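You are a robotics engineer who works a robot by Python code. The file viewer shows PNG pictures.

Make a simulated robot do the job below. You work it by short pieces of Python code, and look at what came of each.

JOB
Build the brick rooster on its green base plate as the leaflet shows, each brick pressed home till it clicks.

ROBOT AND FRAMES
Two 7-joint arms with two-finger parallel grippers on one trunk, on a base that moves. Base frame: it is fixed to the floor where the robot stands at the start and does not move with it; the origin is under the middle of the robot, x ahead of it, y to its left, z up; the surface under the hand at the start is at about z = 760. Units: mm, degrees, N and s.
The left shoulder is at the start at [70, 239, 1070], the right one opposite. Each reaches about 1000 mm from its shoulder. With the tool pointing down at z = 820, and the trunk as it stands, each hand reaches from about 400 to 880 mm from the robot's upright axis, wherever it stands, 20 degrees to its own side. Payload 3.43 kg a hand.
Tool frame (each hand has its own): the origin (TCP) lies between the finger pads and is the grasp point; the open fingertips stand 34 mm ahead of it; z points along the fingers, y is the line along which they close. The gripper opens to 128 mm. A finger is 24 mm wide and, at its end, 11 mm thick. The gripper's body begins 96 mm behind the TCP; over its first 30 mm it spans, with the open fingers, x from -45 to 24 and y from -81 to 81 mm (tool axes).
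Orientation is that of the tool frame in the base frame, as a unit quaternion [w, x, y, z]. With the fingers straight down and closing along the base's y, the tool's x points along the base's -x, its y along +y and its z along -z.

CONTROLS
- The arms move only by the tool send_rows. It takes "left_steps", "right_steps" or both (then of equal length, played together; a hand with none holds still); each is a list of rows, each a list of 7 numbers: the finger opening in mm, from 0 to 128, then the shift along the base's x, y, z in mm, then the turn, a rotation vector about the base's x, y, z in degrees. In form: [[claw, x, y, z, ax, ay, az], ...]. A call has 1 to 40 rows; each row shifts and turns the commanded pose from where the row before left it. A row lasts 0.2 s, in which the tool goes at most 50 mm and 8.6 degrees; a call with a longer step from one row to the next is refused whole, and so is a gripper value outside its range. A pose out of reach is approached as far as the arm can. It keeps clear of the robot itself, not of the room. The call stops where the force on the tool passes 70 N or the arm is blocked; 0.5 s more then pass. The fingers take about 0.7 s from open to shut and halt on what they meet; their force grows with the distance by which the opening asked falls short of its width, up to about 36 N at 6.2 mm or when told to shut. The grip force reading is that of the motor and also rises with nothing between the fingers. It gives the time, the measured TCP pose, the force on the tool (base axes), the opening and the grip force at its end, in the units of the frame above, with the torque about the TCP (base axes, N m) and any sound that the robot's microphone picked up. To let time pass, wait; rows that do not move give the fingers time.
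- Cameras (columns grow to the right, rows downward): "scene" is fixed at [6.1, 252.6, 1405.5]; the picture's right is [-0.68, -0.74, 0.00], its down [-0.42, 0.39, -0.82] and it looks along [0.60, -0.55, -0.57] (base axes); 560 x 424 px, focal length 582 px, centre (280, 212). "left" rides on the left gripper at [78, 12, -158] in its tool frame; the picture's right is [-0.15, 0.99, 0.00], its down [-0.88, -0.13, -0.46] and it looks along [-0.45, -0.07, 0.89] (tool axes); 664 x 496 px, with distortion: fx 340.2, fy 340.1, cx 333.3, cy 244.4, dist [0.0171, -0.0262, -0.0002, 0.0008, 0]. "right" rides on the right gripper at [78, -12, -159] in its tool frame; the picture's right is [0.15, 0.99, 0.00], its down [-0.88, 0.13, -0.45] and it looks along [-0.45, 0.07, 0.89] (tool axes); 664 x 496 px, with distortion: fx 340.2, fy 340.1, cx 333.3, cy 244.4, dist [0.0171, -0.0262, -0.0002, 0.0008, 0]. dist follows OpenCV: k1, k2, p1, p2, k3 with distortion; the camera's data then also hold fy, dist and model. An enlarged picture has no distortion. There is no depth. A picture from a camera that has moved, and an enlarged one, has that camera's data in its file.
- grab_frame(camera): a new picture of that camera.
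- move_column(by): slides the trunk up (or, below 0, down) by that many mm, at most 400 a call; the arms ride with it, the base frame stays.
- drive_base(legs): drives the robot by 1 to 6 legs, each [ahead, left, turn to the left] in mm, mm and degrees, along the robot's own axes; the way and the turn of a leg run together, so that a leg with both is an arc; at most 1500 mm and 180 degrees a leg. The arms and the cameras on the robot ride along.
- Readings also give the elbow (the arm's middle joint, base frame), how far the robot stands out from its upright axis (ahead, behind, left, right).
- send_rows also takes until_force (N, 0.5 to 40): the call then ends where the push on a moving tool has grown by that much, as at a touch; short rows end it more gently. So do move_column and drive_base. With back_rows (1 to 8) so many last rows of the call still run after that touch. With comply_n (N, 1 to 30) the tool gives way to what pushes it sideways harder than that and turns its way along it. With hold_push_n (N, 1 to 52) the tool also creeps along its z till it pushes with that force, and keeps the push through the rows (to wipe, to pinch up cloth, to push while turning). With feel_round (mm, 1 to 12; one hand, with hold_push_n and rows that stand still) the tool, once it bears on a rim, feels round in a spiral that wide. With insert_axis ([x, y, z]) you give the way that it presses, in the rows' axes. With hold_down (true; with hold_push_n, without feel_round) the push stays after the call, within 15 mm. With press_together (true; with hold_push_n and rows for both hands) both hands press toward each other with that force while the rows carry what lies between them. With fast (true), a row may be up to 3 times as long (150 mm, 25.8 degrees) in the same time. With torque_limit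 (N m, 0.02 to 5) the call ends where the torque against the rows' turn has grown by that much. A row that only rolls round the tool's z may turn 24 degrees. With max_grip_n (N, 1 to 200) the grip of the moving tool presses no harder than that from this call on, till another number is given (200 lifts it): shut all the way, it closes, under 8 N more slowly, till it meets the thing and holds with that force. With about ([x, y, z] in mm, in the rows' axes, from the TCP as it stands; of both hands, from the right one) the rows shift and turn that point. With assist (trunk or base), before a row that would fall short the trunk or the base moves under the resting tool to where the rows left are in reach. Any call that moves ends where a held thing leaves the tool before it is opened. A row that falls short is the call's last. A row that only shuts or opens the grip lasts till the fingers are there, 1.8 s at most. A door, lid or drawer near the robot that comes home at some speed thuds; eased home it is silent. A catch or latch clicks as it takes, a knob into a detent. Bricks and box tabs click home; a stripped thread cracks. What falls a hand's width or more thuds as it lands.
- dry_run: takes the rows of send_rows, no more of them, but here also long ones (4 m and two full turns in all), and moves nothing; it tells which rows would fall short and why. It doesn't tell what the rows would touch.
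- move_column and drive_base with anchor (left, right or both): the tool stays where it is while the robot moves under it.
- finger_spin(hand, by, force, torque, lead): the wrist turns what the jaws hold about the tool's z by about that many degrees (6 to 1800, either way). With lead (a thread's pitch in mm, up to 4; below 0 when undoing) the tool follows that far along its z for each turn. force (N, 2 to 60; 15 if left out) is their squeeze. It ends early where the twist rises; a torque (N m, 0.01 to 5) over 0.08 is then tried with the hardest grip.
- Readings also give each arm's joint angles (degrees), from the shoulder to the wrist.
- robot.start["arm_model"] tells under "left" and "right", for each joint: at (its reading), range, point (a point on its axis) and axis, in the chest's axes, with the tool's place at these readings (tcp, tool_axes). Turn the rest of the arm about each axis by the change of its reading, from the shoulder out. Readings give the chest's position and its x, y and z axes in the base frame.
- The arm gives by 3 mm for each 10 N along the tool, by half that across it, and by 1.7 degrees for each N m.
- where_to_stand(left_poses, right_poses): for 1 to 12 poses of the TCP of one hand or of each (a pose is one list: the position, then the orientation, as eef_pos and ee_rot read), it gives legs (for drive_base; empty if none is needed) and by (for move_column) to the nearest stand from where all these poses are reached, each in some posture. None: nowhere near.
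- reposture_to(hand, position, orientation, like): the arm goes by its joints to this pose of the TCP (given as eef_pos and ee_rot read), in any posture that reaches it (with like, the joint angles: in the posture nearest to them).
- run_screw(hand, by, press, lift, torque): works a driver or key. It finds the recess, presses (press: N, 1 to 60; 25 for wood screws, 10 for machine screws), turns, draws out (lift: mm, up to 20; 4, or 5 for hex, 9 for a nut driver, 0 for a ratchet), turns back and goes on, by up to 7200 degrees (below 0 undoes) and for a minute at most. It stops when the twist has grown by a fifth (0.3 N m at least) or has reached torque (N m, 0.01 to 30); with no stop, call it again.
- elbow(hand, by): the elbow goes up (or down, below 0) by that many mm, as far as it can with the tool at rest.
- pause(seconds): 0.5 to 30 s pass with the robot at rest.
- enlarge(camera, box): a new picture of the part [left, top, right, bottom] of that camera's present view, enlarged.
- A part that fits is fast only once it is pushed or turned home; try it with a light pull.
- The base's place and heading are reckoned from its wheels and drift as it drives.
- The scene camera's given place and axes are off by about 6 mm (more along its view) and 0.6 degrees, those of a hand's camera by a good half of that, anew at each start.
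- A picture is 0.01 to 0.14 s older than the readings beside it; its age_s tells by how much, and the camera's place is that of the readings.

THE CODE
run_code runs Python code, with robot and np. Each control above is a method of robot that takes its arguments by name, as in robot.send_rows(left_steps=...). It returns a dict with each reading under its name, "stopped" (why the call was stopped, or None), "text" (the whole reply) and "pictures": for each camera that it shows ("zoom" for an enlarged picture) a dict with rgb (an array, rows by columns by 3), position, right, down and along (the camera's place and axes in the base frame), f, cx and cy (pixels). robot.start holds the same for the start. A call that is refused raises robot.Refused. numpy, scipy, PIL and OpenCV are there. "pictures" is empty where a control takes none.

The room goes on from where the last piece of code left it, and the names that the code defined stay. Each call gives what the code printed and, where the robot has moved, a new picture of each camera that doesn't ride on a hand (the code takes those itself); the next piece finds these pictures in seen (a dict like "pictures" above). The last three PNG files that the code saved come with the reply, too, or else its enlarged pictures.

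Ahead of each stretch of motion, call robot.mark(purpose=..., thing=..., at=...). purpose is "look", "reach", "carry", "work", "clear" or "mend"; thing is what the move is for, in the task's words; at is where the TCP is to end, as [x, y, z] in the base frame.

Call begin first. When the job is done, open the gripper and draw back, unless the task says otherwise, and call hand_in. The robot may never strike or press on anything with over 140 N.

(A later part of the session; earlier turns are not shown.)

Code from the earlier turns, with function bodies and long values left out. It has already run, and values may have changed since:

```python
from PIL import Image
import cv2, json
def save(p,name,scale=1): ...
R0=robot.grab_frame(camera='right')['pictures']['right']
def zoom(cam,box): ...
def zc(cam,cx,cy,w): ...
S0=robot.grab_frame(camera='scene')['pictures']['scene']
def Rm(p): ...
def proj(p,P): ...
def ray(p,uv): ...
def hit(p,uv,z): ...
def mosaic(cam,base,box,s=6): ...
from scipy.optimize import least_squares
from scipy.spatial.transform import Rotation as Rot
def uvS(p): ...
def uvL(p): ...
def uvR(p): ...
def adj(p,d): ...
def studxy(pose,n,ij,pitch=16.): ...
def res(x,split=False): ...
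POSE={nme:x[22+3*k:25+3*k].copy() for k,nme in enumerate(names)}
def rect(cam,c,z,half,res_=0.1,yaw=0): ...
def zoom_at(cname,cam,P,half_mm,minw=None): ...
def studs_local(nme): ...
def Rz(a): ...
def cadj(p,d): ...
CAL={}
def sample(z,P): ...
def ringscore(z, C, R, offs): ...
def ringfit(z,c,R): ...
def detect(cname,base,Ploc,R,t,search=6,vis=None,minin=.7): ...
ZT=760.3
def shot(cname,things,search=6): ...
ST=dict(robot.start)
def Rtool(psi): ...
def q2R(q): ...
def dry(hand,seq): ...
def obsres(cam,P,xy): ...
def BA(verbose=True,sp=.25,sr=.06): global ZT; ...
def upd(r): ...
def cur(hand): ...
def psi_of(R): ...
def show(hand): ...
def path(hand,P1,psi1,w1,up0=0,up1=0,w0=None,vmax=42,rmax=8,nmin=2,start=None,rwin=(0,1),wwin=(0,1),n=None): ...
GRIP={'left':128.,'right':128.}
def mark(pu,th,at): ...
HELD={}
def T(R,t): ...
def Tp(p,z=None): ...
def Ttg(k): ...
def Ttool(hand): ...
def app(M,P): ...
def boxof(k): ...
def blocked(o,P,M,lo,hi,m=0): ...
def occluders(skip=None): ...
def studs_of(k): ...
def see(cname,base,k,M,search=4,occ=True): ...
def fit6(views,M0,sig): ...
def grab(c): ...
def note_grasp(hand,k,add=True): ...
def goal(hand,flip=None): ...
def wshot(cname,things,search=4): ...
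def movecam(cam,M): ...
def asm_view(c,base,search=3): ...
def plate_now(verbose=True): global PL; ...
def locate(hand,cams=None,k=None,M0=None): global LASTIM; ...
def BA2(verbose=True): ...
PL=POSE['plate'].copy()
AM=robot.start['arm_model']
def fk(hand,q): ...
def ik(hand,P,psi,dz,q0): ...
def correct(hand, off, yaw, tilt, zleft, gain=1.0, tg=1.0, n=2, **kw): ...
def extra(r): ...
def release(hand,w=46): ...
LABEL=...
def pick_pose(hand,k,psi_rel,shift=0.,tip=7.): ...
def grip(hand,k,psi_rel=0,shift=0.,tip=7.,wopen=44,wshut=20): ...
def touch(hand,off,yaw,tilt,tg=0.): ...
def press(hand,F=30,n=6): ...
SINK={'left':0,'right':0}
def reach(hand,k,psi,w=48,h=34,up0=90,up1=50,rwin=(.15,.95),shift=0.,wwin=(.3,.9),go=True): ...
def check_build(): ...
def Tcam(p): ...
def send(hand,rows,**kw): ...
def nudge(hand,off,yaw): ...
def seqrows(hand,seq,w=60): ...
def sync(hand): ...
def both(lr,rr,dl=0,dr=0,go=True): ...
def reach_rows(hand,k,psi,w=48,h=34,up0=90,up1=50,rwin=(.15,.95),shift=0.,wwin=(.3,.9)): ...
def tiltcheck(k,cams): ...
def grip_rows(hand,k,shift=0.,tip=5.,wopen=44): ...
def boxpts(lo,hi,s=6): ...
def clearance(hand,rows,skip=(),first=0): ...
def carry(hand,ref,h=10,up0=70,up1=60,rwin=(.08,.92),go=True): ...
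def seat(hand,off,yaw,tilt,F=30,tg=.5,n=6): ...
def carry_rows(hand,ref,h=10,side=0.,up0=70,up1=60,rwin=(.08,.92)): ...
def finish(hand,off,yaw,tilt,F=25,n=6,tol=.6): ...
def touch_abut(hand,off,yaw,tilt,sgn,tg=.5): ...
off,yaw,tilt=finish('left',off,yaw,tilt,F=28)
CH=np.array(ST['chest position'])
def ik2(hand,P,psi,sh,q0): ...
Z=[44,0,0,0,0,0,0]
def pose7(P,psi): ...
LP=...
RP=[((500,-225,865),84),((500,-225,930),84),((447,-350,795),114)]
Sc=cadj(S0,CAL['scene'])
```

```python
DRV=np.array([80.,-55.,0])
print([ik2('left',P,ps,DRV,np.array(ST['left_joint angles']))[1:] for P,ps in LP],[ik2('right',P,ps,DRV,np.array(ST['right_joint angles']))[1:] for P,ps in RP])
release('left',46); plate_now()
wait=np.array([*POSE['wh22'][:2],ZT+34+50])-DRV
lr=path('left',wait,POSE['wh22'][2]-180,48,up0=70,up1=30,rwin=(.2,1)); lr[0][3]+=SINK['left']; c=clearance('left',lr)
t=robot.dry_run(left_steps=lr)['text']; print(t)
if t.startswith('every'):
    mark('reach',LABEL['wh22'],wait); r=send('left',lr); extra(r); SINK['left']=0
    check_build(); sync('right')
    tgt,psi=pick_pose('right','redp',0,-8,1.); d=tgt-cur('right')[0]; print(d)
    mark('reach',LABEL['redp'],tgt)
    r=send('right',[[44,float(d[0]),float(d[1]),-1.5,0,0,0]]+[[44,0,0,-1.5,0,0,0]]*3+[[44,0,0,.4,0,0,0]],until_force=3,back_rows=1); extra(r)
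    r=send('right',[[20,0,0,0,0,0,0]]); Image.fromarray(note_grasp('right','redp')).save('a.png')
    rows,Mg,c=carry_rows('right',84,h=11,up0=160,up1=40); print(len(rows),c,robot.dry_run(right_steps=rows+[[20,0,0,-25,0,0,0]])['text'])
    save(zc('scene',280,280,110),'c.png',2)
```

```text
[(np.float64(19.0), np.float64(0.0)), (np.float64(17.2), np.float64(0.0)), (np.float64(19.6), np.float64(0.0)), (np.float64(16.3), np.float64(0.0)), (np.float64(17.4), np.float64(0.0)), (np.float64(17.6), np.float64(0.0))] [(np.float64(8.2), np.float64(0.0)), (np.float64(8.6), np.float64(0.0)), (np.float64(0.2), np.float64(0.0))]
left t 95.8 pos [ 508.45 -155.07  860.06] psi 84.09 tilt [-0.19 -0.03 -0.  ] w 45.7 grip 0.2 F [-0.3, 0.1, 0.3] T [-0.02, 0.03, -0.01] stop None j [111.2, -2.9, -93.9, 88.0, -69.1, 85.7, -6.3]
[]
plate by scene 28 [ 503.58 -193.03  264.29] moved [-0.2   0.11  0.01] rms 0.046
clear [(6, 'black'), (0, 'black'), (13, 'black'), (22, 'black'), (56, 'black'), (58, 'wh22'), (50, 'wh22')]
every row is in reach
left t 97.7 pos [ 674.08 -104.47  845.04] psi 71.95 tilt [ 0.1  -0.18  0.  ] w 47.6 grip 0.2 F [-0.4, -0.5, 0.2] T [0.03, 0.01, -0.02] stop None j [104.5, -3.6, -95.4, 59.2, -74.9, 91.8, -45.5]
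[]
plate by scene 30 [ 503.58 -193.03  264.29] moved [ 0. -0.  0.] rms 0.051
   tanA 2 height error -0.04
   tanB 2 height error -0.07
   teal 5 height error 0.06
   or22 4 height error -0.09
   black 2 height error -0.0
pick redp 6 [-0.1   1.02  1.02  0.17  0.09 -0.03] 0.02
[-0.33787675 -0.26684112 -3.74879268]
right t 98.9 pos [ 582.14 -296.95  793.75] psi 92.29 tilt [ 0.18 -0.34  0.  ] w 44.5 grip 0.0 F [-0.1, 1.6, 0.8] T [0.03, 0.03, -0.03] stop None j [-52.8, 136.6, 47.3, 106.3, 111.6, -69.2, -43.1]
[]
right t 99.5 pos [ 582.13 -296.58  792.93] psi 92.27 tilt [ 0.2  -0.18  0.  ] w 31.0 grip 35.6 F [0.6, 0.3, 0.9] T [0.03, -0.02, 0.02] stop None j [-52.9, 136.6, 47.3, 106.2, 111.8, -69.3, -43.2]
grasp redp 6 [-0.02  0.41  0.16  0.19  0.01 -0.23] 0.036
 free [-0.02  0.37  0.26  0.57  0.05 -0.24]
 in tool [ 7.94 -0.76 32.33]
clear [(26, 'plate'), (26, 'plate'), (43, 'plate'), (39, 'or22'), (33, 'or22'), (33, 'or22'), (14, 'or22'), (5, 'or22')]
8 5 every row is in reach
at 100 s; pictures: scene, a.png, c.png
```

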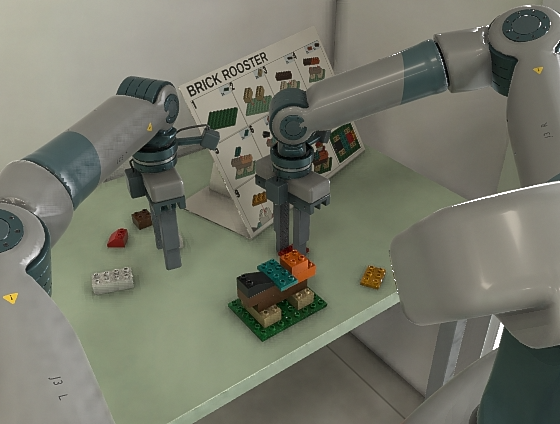

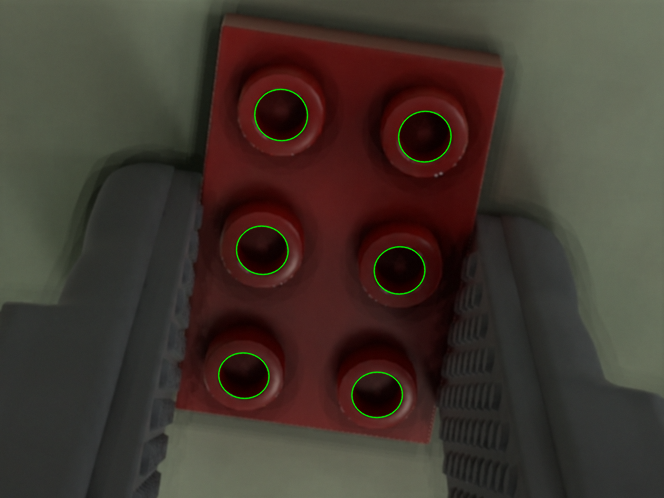

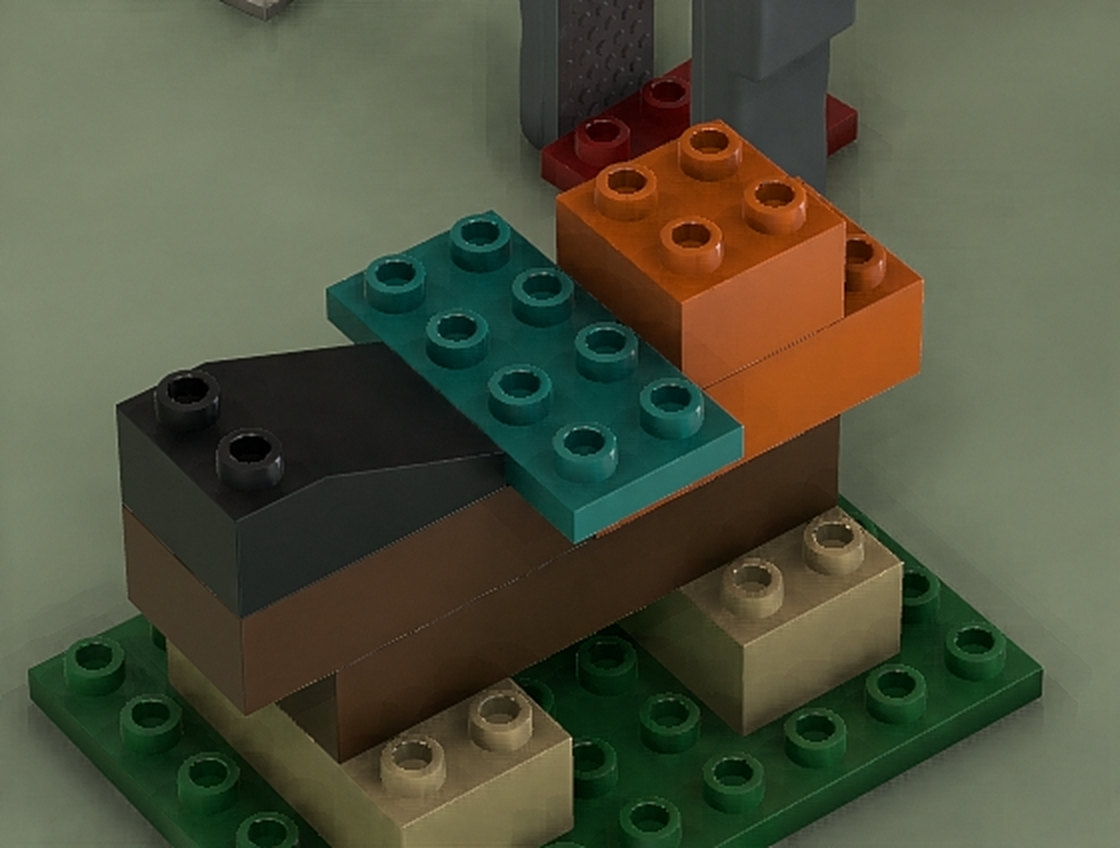

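```python
mark('carry',LABEL['redp'],Mg[:3,3]); r=send('right',rows); extra(r)
plate_now(); off,yaw,tilt=locate('right')
save(grab('right'),'a.png'); save(zc('scene',285,270,110),'b.png',2)
if np.hypot(*off[:2])<4 and np.abs(tilt).max()<1.5 and 6<off[2]<16:
    off,yaw,tilt=touch('right',off,yaw,tilt,.4)
    off,yaw,tilt=finish('right',off,yaw,tilt,F=25,tol=.65)
    save(zc('scene',285,270,110),'c.png',2)
```

```text
right t 101.6 pos [ 499.49 -223.58  889.29] psi 84.80 tilt [ 0.13  0.19 -0.  ] w 31.0 grip 35.8 F [0.0, 0.0, 0.8] T [-0.01, 0.04, -0.02] stop None j [-40.1, 140.6, 51.2, 117.4, 122.2, -73.0, -24.7]
[]
plate by scene 26 [ 503.59 -193.05  264.28] moved [ 0.   -0.02 -0.01] rms 0.048
  right build studs 12 [-1.39  0.76  2.01 -0.04  0.09  0.01] rms 0.038 brick studs 6
  scene build studs 26 [-0.3   0.26  0.35  0.01 -0.02  0.02] rms 0.038 brick studs 1
  first only offset [ 1.11  0.57 11.49] yaw 0.20 tilt [0.53 0.15]
  redp rms 0.033 offset [ 1.12  0.29 12.01] yaw 0.22 tilt [0.15 0.16]
right t 103.3 pos [ 499.31 -224.51  878.34] psi 84.39 tilt [-0.33 -0.15 -0.  ] w 31.0 grip 36.4 F [-0.9, 1.1, 0.0] T [0.0, -0.02, 0.03] stop stopped in row 5 (right hand): the force on the tool changed by as much as was asked; the commanded pose now lies on the row's line, as far along as the tool got j [-40.5, 140.7, 50.5, 118.4, 121.0, -71.8, -23.4]
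["stopped in row 5 (right hand): the force on the tool changed by as much as was asked; the commanded pose now lies on the row's line, as far along as the tool got"]
plate by scene 26 [ 504.24 -193.16  264.27] moved [ 0.65 -0.11 -0.01] rms 0.049
  right build studs 10 [-0.99 -0.51  0.39 -0.02  0.13  0.04] rms 0.025 brick studs 6
  scene build studs 26 [-0.27  0.25  0.35  0.03 -0.02  0.05] rms 0.044 brick studs 1
  first only offset [-0.03  0.82  2.19] yaw -0.22 tilt [ 0.12 -0.2 ]
  redp rms 0.055 offset [-0.06  0.23  3.32] yaw -0.16 tilt [-0.72 -0.04]
right t 104.7 pos [ 498.7  -224.73  876.76] psi 84.42 tilt [-0.23 -0.42 -0.  ] w 31.0 grip 35.9 F [-2.0, -3.8, 25.0] T [-0.06, 0.14, 0.02] stop None j [-40.9, 140.8, 50.2, 118.4, 120.4, -71.2, -23.4]
['heard: click']
plate by scene 26 [ 504.24 -193.12  264.27] moved [ 0.    0.04 -0.  ] rms 0.048
  right build studs 10 [-1.4  -0.55  1.82 -0.01  0.07  0.07] rms 0.028 brick studs 6
  scene build studs 26 [-0.22  0.21  0.3   0.02 -0.02  0.04] rms 0.044 brick studs 1
  first only offset [-0.02  0.65 -0.77] yaw -0.20 tilt [ 0.23 -0.4 ]
  redp rms 0.050 offset [-0.06  0.22  0.03] yaw -0.14 tilt [-0.41 -0.21]
CLICK True
at 105 s; pictures: scene, a.png, b.png, c.png
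```

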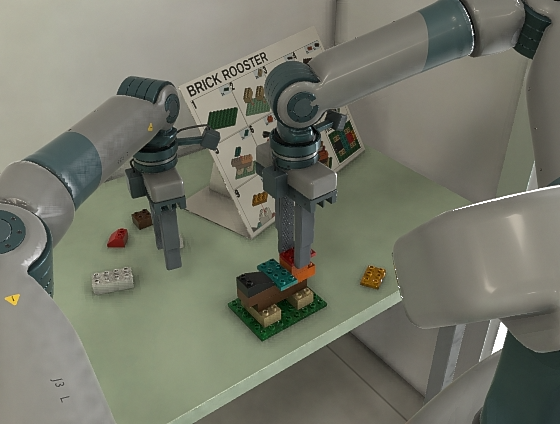

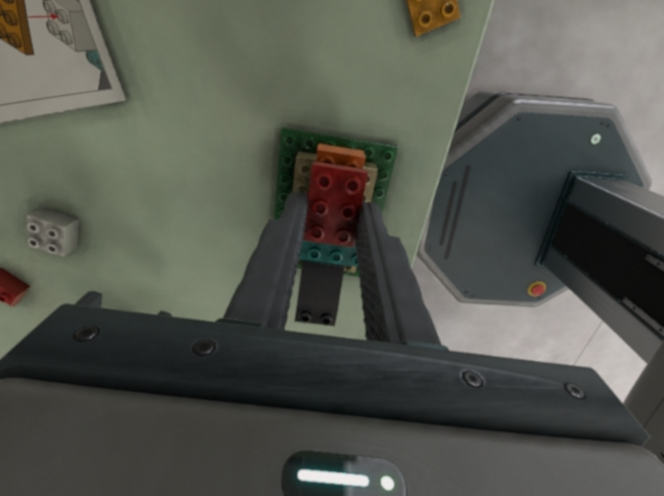

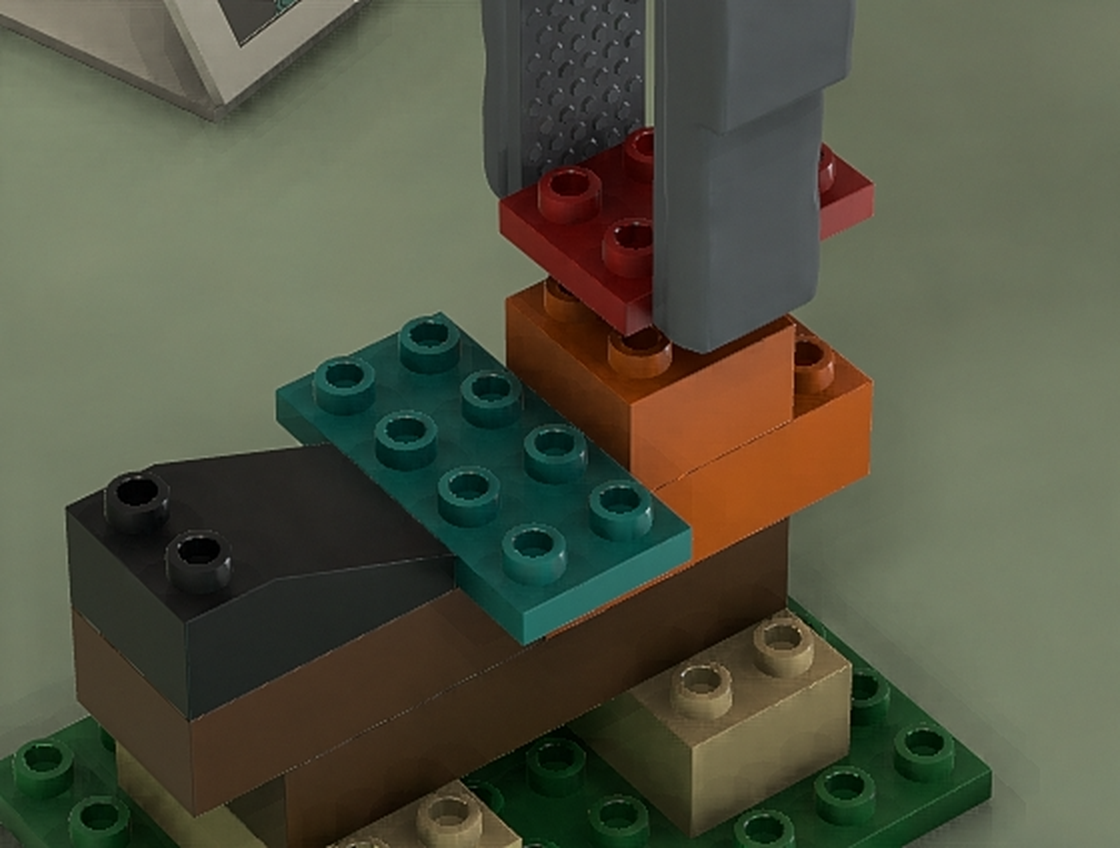

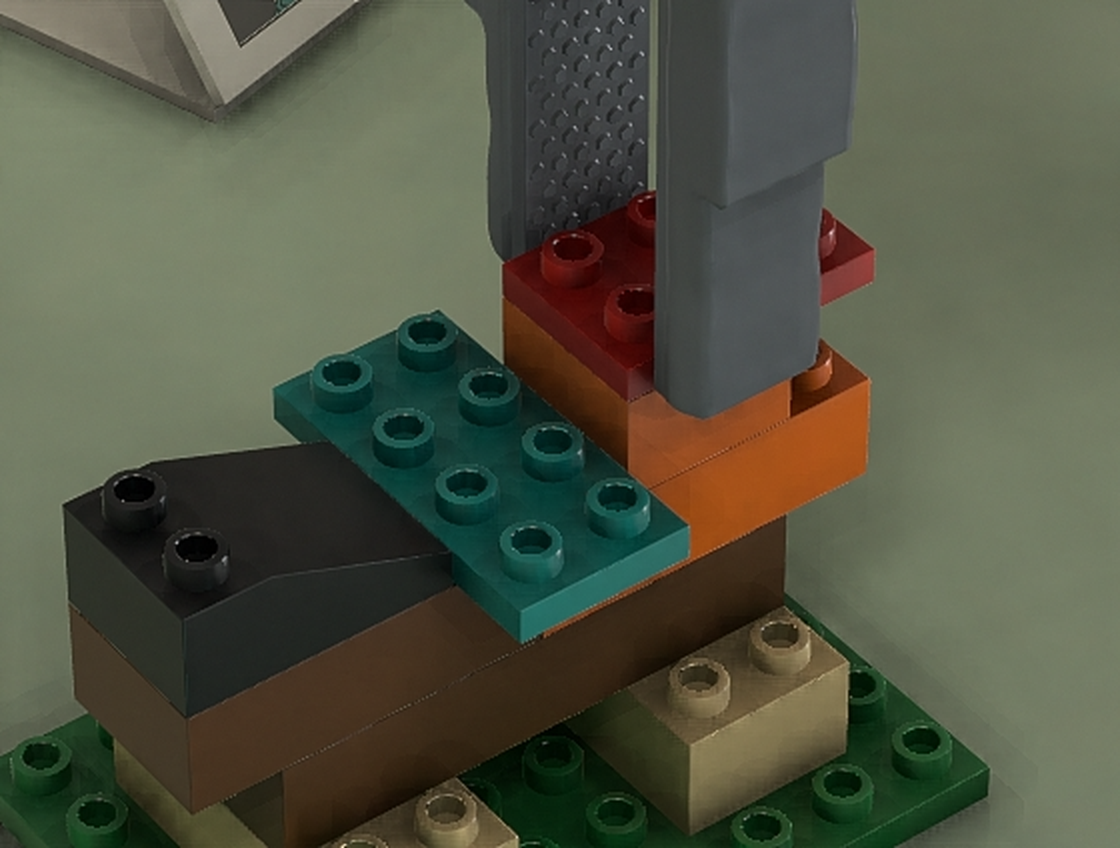

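```python
release('right',46); plate_now()
rr=reach_rows('right','yellow',POSE['yellow'][2]-180,w=48,h=22,up0=70,up1=90,shift=-8,rwin=(.25,.95)); c=clearance('right',rr)
t=robot.dry_run(right_steps=rr+[[48,0,0,-24,0,0,0]])['text']; print(t)
if t.startswith('every') and min(c)[0]>=2:
    mark('reach',LABEL['yellow'],[*app(Tp(POSE['yellow']),[-8,0,0])[0][:2],ZT+34]); r=send('right',rr); extra(r); SINK['right']=0
    check_build()
    tgt,psi=pick_pose('right','yellow',0,-8,2.)
    rows=path('right',tgt,psi,44,vmax=12)
    r=send('right',rows+[[44,0,0,-1.2,0,0,0]]*3+[[44,0,0,.4,0,0,0]],until_force=3,back_rows=1); extra(r)
    r=send('right',[[20,0,0,0,0,0,0]]); Image.fromarray(note_grasp('right','yellow')).save('a.png')
    save(zc('scene',285,275,110),'c.png',2)
```

```text
right t 106.2 pos [ 500.14 -224.21  875.78] psi 84.31 tilt [-0.15 -0.27 -0.  ] w 45.8 grip 0.0 F [1.0, -1.0, -0.9] T [-0.02, -0.02, 0.0] stop None j [-40.6, 140.8, 50.2, 118.5, 120.7, -71.2, -23.3]
[]
plate by scene 29 [ 504.65 -192.63  264.1 ] moved [ 0.41  0.49 -0.16] rms 0.049
clear [(6, 'or22'), (9, 'redp'), (23, 'redp'), (27, 'redp'), (51, 'redp'), (24, 'yellow'), (14, 'yellow')]
every row is in reach
right t 108.5 pos [ 438.2  -350.26  816.56] psi 114.31 tilt [-0.11 -0.02  0.  ] w 47.6 grip 0.1 F [0.5, -0.5, 0.7] T [-0.02, 0.01, -0.01] stop None j [-43.0, 116.5, 50.1, 129.4, 106.7, -81.1, -56.7]
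[]
plate by scene 32 [ 504.65 -192.62  264.12] moved [-0.01  0.01  0.01] rms 0.053
   tanA 2 height error -0.05
   tanB 2 height error -0.07
   teal 5 height error 0.06
   black 2 height error 0.04
   redp 6 height error -0.03
pick yellow 6 [-1.67 -0.4   0.08  0.03  0.03  0.02] 0.017
right t 110.3 pos [ 437.66 -348.43  793.03] psi 114.39 tilt [-0.04  0.11 -0.  ] w 44.3 grip 0.1 F [0.0, -0.9, 0.2] T [0.04, -0.03, 0.0] stop None j [-45.2, 116.4, 48.4, 130.3, 103.9, -78.5, -56.0]
[]
right t 110.9 pos [ 437.8  -348.52  792.97] psi 114.41 tilt [ 0.04  0.16 -0.  ] w 30.8 grip 36.6 F [-0.8, 0.6, 0.0] T [0.01, -0.01, 0.01] stop None j [-45.2, 116.4, 48.4, 130.2, 103.9, -78.5, -56.1]
grasp yellow 6 [-1.93  1.31  0.24  0.24  0.11 -0.07] 0.049
 free [-1.86  1.21  0.52  0.65  0.29 -0.09]
 in tool [ 7.72 -0.77 32.3 ]
at 111 s; pictures: scene, a.png, c.png
```

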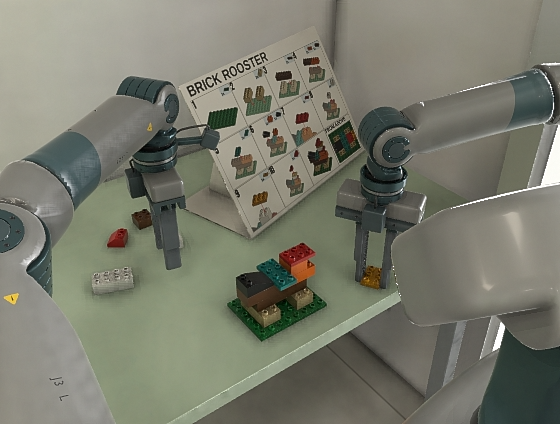

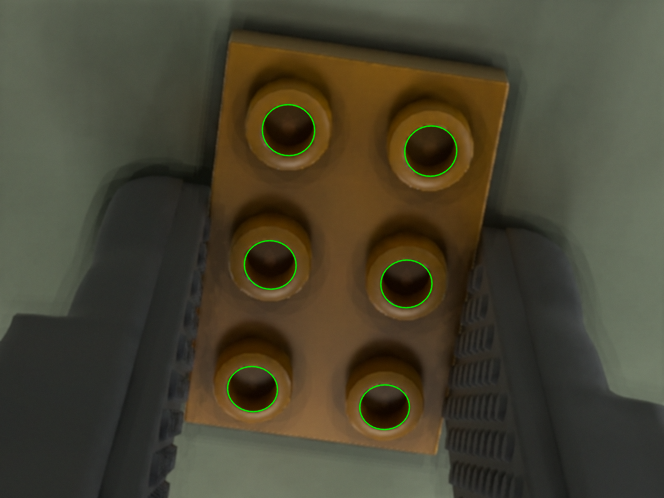

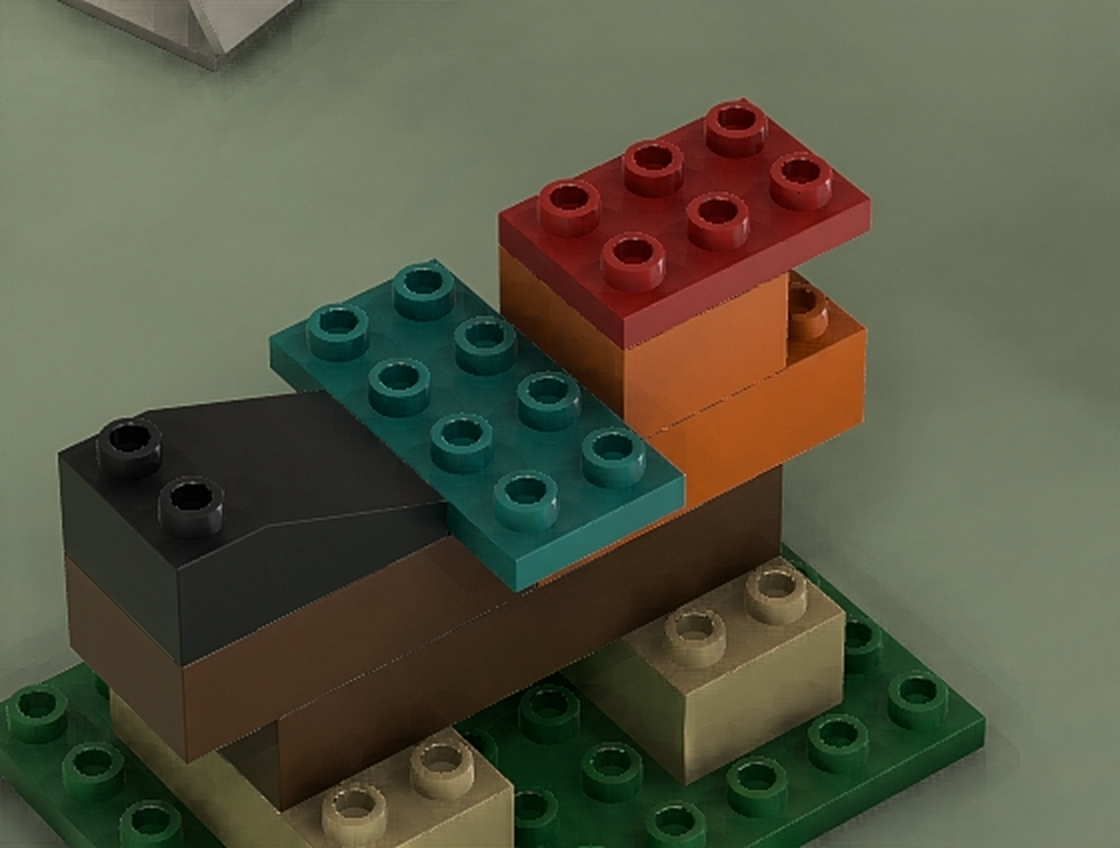

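```python
Ml=cadj(grab('left'),CAL['left']); im=Ml['rgb'].copy()
pts=proj(Ml,np.linspace([669,-282,760],[820,-254,1021],12)[:9]); 
for q in pts: cv2.circle(im,(int(q[0]),int(q[1])),3,(255,0,0),-1)
Image.fromarray(im).save('a.png')
tgt=np.array([440,-385,915.])
rows=path('right',tgt,90,20,up0=60,up1=0,rwin=(.2,1)); clearance('right',rows)
t=robot.dry_run(right_steps=rows)['text']; print(t)
if t.startswith('every'):
    mark('carry',LABEL['yellow'],tgt); r=send('right',rows); extra(r)
print(ST['right_elbow'],ST['stands out'])
```

```text
clear [(74, 'plate'), (78, 'or24'), (86, 'or24'), (100, 'redp'), (114, 'redp')]
every row is in reach
right t 112.4 pos [ 442.52 -385.15  913.94] psi 90.01 tilt [-0.09 -0.19 -0.  ] w 30.8 grip 35.8 F [0.1, -0.5, 0.2] T [0.01, 0.04, 0.02] stop None j [-30.3, 115.8, 49.7, 121.0, 116.8, -91.9, -41.5]
[]
[193.7, -614.2, 1129.4] [741.0, 299.0, 301.0, 701.0]
at 112 s; pictures: scene, a.png
```

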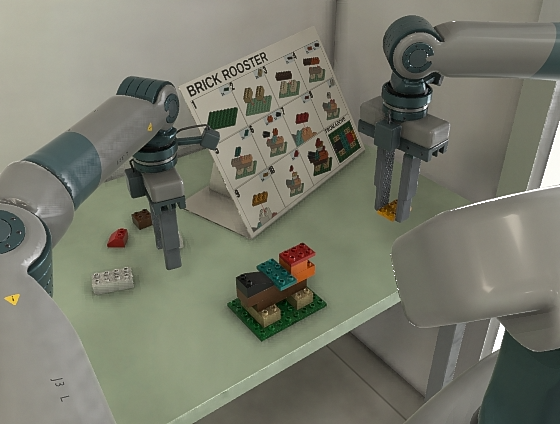

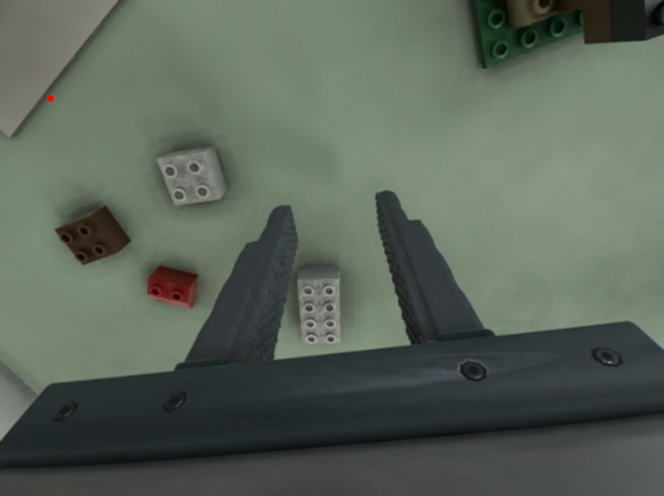

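```python
z=cadj(zc('scene',400,340,220),CAL['scene'])
print('wall foot',hit(z,np.array([[310,385],[680,712]])/2,0).round())
Rr=cadj(R0,CAL['right']); save(grab('right'),'a.png'); save(zc('scene',480,120,200),'b.png',2)
```

```text
wall foot [[ 845. -817.    0.]
 [ 528. -783.    0.]]
Traceback (most recent call last):
  File "code53", line 4, in <module>
    Rr=cadj(R0,CAL['right']); save(grab('right'),'a.png'); save(zc('scene',480,120,200),'b.png',2)
                                                                ~~^^^^^^^^^^^^^^^^^^^^^
  File "code2", line 6, in zc
    return zoom(cam,[cx-w/2,cy-w*ar/2,cx+w/2,cy+w*ar/2])
  File "code2", line 3, in zoom
    return robot.enlarge(camera=cam,box=[int(b) for b in box])['pictures']['zoom']
           ~~~~~~~~~~~~~^^^^^^^^^^^^^^^^^^^^^^^^^^^^^^^^^^^^^^
Refused: 580 is not a number from 0 to 560
at 112 s; pictures: a.png
```

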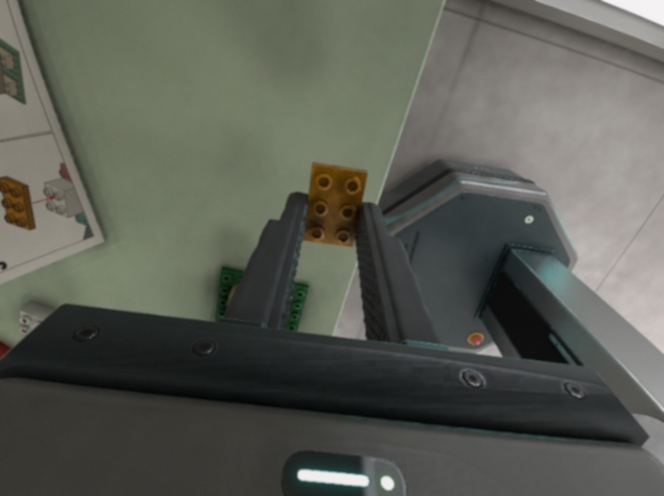

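```python
Rc=cadj(grab('right'),CAL['right'])
print('right cam now',hit(Rc,[[490,2],[660,62]],0).round(),hit(Rc,[[545,2],[660,38]],0).round())
print('right cam start',hit(Rr,[[280,82],[245,62],[130,58],[0,58]],0).round())
save(zoom('right',[440,0,664,168]),'a.png',1.5); save(zoom('scene',[360,20,560,172]),'b.png',2); save(zoom('right',[0,0,664,496]),'c.png')
sh=np.array([70,-239,958.]); wr=cur('right')[0]+[0,0,236]; el=np.array(ST['right_elbow']); ax=(wr-sh)/np.linalg.norm(wr-sh)
for a in(-15,-30,-45,15): print(a,(sh+Rot.from_rotvec(ax*np.radians(a)).apply(el-sh)).round())
```

```text
right cam now [[  84. -683.    0.]
 [-439. -628.    0.]] [[ -58. -706.    0.]
 [-408. -684.    0.]]
right cam start [[  398.  -610.     0.]
 [  358.  -721.     0.]
 [  397. -1073.     0.]
 [  446. -1493.     0.]]
-15 [ 171. -581. 1199.]
-30 [ 158. -532. 1261.]
-45 [ 157. -469. 1311.]
15 [ 225. -628. 1057.]
at 112 s; pictures: a.png, b.png, c.png
```

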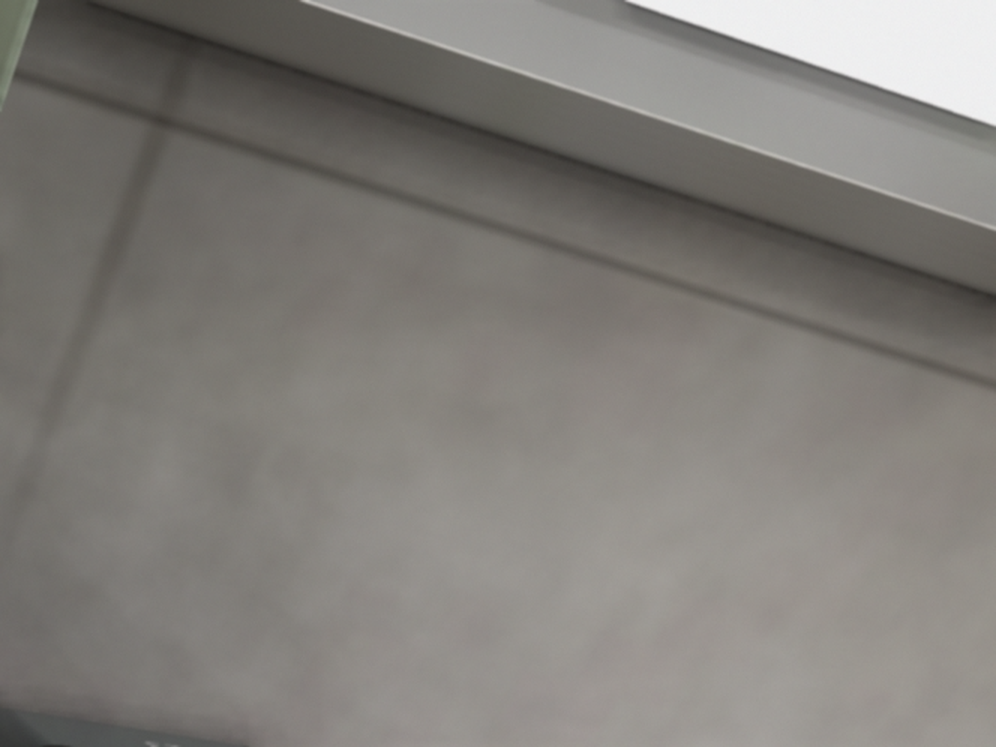

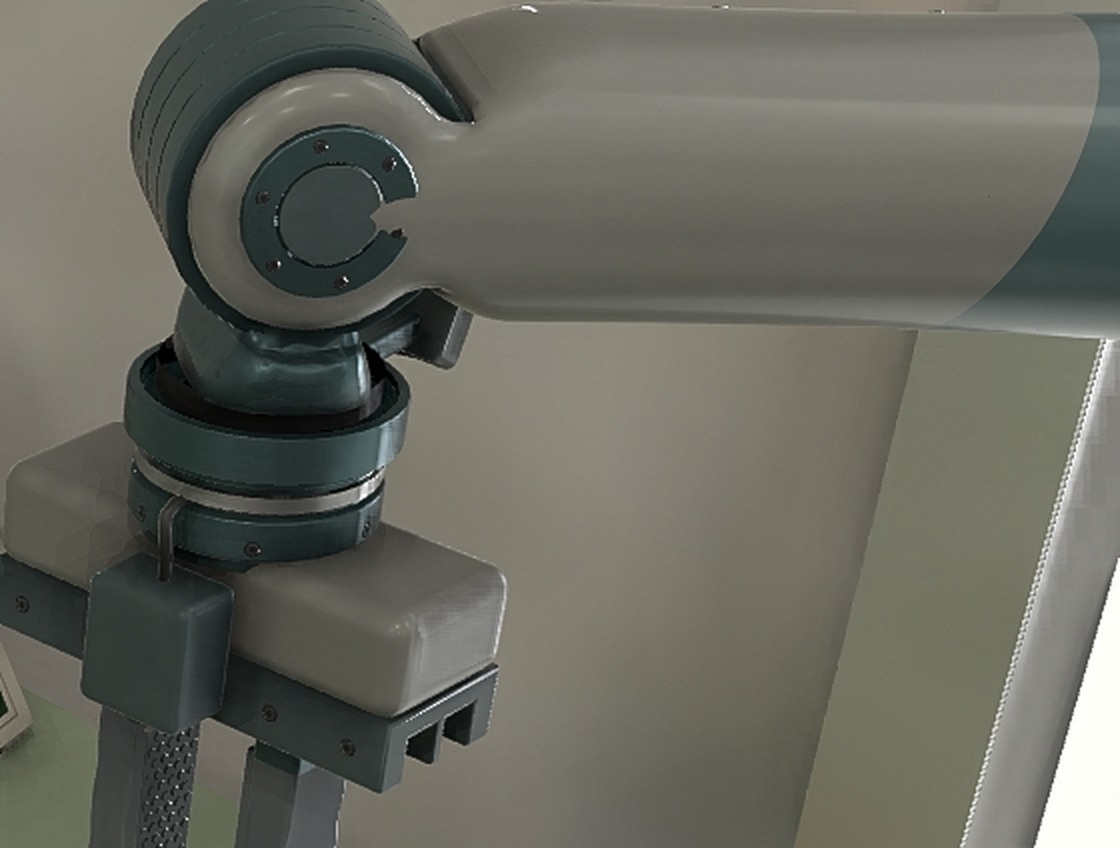

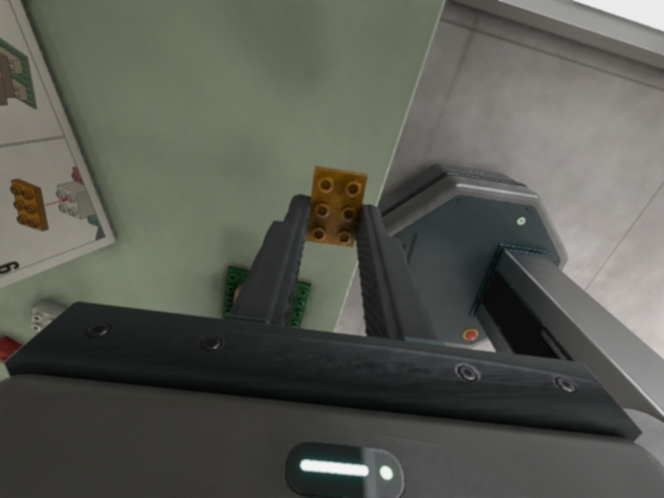

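```python
mark('reach',LABEL['wh22'],[*POSE['wh22'][:2],ZT+40])
r=upd(robot.elbow(hand='right',by=110)); show('right'); extra(r); print(ST['right_elbow'],ST['stands out'])
if ST['stands out'][3]<660:
    r=upd(robot.drive_base(legs=[[80,-55,0]])); extra(r); print(ST['robot x, y, heading'],ST['stands out'])
    for h in('left','right'): sync(h); show(h)
    plate_now(); save(grab('left'),'a.png')
    base=grab('left'); cam=cadj(base,CAL['left'])
    for k in('wh22','br22','reds','wh24'):
        Pl,xy,im=see('left',base,k,Tp(POSE[k]),7)
        if len(Pl): print(k,len(Pl),fit6([(cam,Pl,xy)],Tp(POSE[k]),[9,9,.5,.2,.2,3])[1].round(2))
```

```text
right t 114.0 pos [ 444.1 -387.4  914.9] psi 90.16 tilt [-0.16 -0.16 -0.  ] w 30.8 grip 36.3 F [-0.3, -0.2, -0.2] T [0.01, -0.03, 0.02] stop None j [-12.8, 129.7, 20.3, 120.8, 125.4, -74.1, -52.5]
[]
[163.2, -563.8, 1227.2] [741.0, 299.0, 301.0, 653.0]
[]
[81.9, -54.9, 0.2] [741.0, 299.0, 301.0, 652.0]
left t 115.7 pos [ 753.1  -161.11  844.95] psi 72.12 tilt [ 0.23 -0.27  0.  ] w 47.6 grip 0.0 F [-0.4, -0.1, -0.3] T [0.0, 0.0, 0.04] stop None j [104.5, -3.6, -95.4, 59.1, -74.9, 91.8, -45.5]
right t 115.7 pos [ 520.35 -441.22  915.48] psi 90.06 tilt [-0.   -0.08 -0.  ] w 30.8 grip 36.0 F [0.2, 0.4, 0.1] T [-0.01, -0.02, 0.01] stop None j [-12.8, 129.7, 20.4, 120.9, 125.4, -74.1, -52.4]
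plate by scene 32 [ 504.65 -192.62  264.11] moved [ 0.01 -0.   -0.01] rms 0.053
wh22 4 [ 1.44 -0.65  0.43  0.05 -0.01  0.35]
br22 3 [ 1.65 -0.19  0.11  0.02  0.    0.32]
reds 1 [ 1.36 -0.06  0.   -0.    0.    0.  ]
at 116 s; pictures: scene, a.png
```

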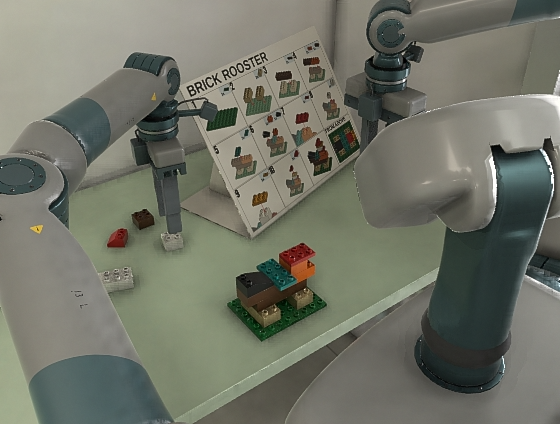

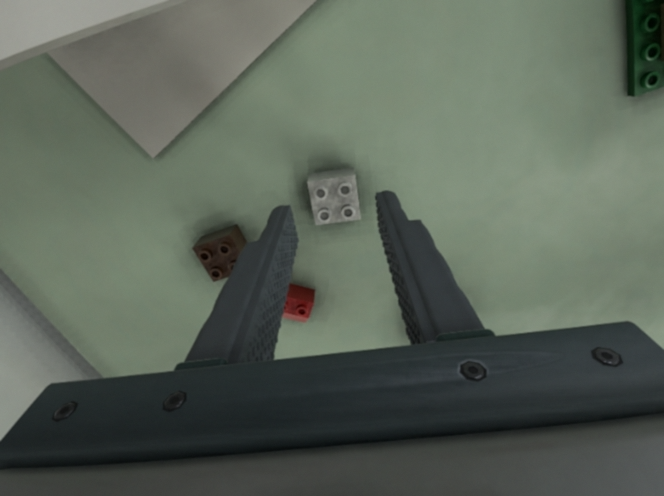

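```python
cam=cadj(grab('left'),CAL['left']); E=np.linspace([671,-282,760],[822,-254,1021],40)
v=ray(cam,[[2,68],[168,2]]); nrm=np.cross(v[0],v[1]); nrm/=np.linalg.norm(nrm); print('edge model off plane',((E[[0,15,30]]-cam['position'])@nrm).round(1))
cpos=cam['position']-[0,0,45]; print('camera to edge at grasp',np.linalg.norm(E-cpos,axis=1).min().round())
if np.linalg.norm(E-cpos,axis=1).min()>50:
    im=grip('left','wh22',tip=6)
    if 29<ST['left_width']<33:
        rows,Mg,c=carry_rows('left',84,h=11,up0=120,up1=50); t=robot.dry_run(left_steps=rows+[[20,0,0,-25,0,0,0]])['text']; print(len(rows),c,t)
        p=cur('left')[0]; print((p+np.cumsum(np.array(rows)[:,1:4],0)).round())
```

```text
edge model off plane [ 0.2 -2.8 -5.8]
camera to edge at grasp 64.0
pick wh22 4 [ 1.38 -0.77  0.8   0.07  0.01  0.35] 0.014
left t 117.4 pos [ 754.3  -159.17  799.39] psi 72.08 tilt [-0.29 -0.07 -0.  ] w 30.4 grip 35.8 F [0.1, 0.7, -0.2] T [-0.05, 0.01, 0.0] stop None j [101.1, -2.8, -96.8, 61.2, -77.0, 88.4, -44.6]
[]
grasp wh22 2 [ 1.44  0.71  0.01 -0.   -0.    0.33] 0.003
 free [ 1.41  0.66  0.13 -0.02 -0.06  0.3 ]
 in tool [-2.500e-01 -2.000e-02  3.897e+01]
clear [(48, 'br22'), (49, 'br22'), (60, 'br22'), (92, 'br22'), (109, 'teal'), (81, 'teal'), (57, 'redp'), (36, 'redp'), (28, 'redp'), (14, 'redp'), (6, 'redp')]
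11 6 every row is in reach
[[ 754. -159.  807.]
 [ 752. -160.  829.]
 [ 736. -164.  862.]
 [ 705. -172.  887.]
 [ 669. -181.  904.]
 [ 631. -191.  915.]
 [ 592. -201.  923.]
 [ 552. -211.  926.]
 [ 517. -220.  922.]
 [ 502. -224.  907.]
 [ 501. -225.  900.]]
at 117 s; pictures: scene, 1081_zoom.png, 1085_zoom.png
```

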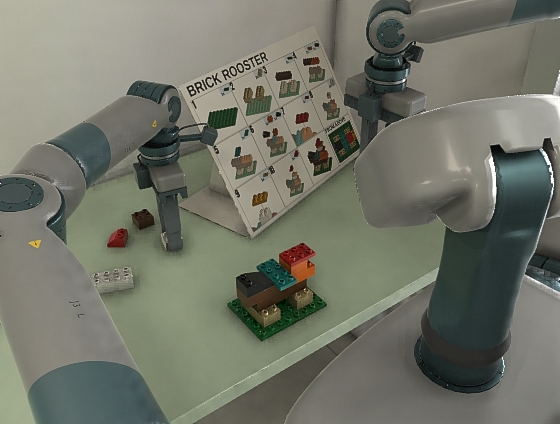

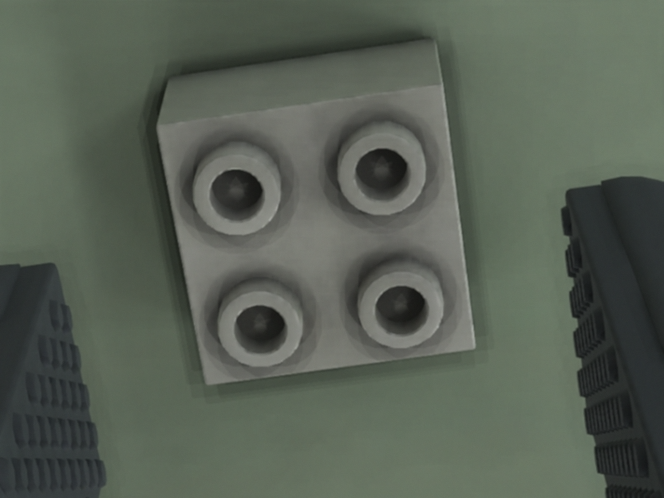

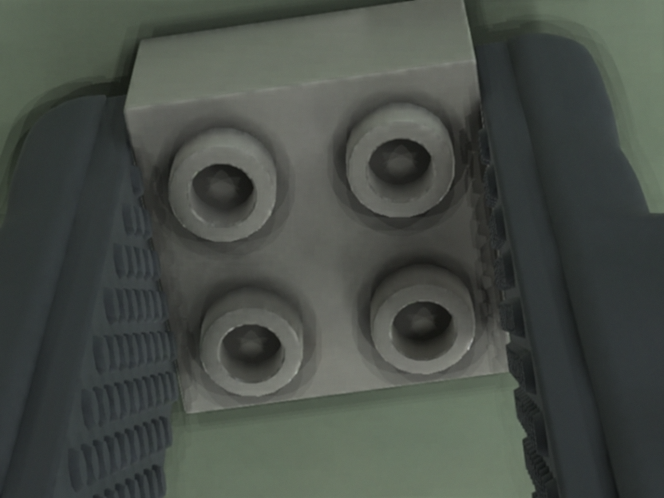

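```python
mark('carry',LABEL['wh22'],Mg[:3,3]); r=send('left',rows); extra(r)
plate_now(); off,yaw,tilt=locate('left')
save(grab('left'),'a.png'); save(zc('scene',288,262,110),'b.png',2)
```

```text
left t 120.2 pos [ 500.62 -224.19  902.92] psi 84.20 tilt [ 0.12  0.11 -0.  ] w 30.5 grip 36.0 F [-0.1, -0.2, -0.3] T [-0.03, 0.02, -0.02] stop None j [116.1, -5.0, -88.4, 96.2, -64.4, 86.6, 5.1]
[]
plate by scene 26 [ 504.66 -192.62  264.1 ] moved [ 0.01 -0.   -0.  ] rms 0.047
  left build studs 14 [ 1.28 -1.54  1.63 -0.33  0.14  0.25] rms 0.035 brick studs 3
  scene build studs 26 [-0.21  0.18  0.26  0.02 -0.02  0.03] rms 0.045 brick studs 1
  first only offset [-2.33  1.24 13.16] yaw -0.13 tilt [0.75 0.07]
  wh22 rms 0.010 offset [-2.29  1.4  12.96] yaw -0.11 tilt [0.91 0.06]
at 120 s; pictures: scene, a.png, b.png
```

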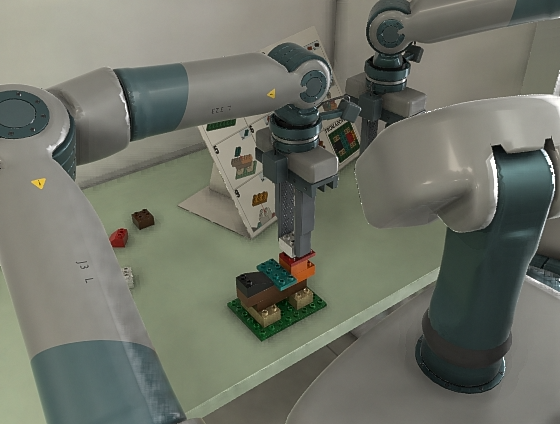

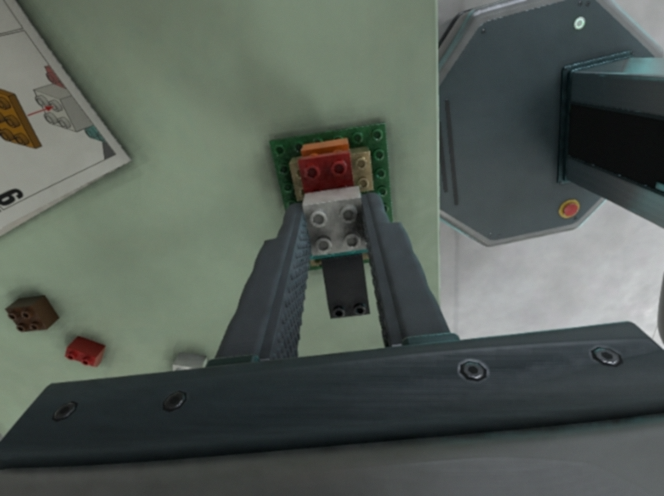

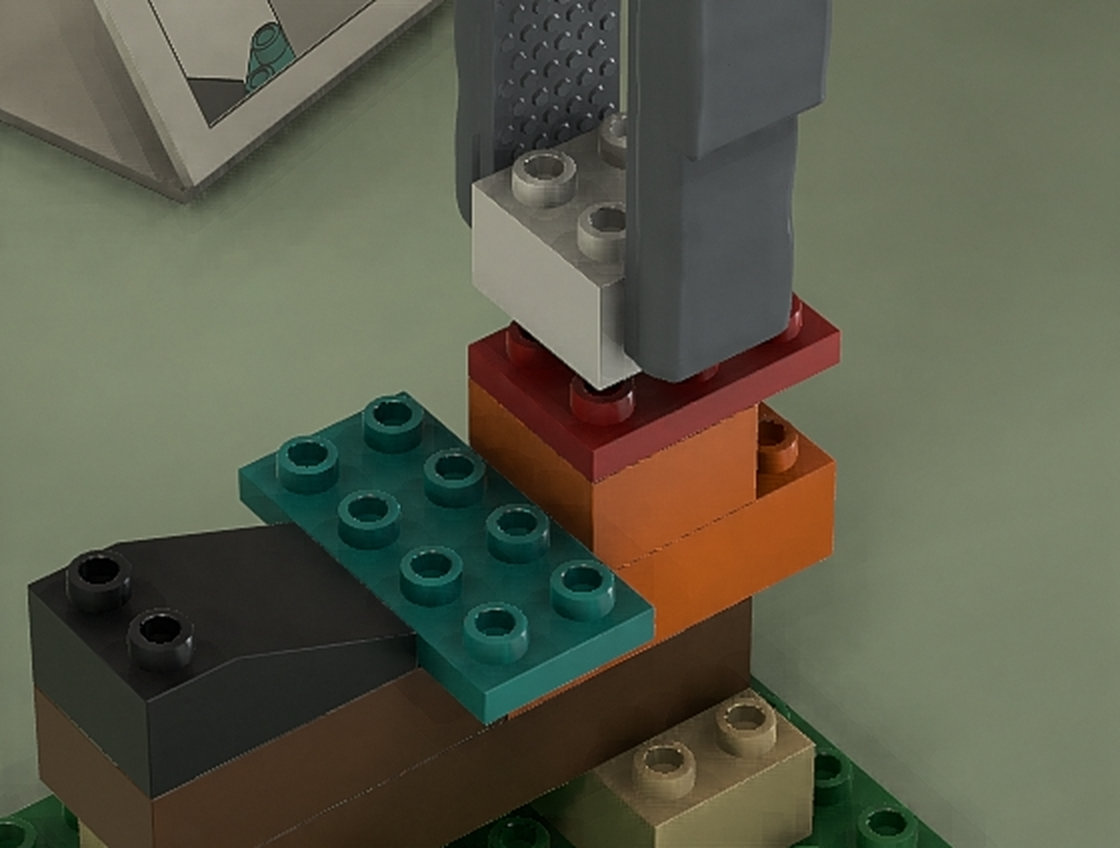

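```python
off,yaw,tilt=touch('left',off,yaw,tilt,.5)
off,yaw,tilt=finish('left',off,yaw,tilt,F=25,tol=.65)
save(zc('scene',288,262,110),'c.png',2)
```

```text
left t 121.9 pos [ 502.27 -227.6   893.62] psi 84.17 tilt [-0.46  0.21  0.  ] w 30.5 grip 35.9 F [1.0, -0.6, -0.1] T [0.03, 0.0, 0.0] stop stopped in row 6 (left hand): the force on the tool changed by as much as was asked; the commanded pose now lies on the row's line, as far along as the tool got j [115.2, -4.9, -88.9, 96.5, -65.4, 85.7, 5.1]
["stopped in row 6 (left hand): the force on the tool changed by as much as was asked; the commanded pose now lies on the row's line, as far along as the tool got"]
plate by scene 26 [ 504.65 -192.62  264.12] moved [-0.01  0.    0.01] rms 0.051
  left build studs 15 [-0.01 -2.79  1.27 -0.33  0.18  0.19] rms 0.042 brick studs 3
  scene build studs 26 [-0.21  0.19  0.27  0.02 -0.01  0.  ] rms 0.046 brick studs 1
  first only offset [ 0.52 -1.12  4.06] yaw -0.09 tilt [0.3  0.19]
  wh22 rms 0.015 offset [ 0.55 -1.09  4.04] yaw -0.10 tilt [0.35 0.13]
at 122 s; pictures: scene, c.png
```

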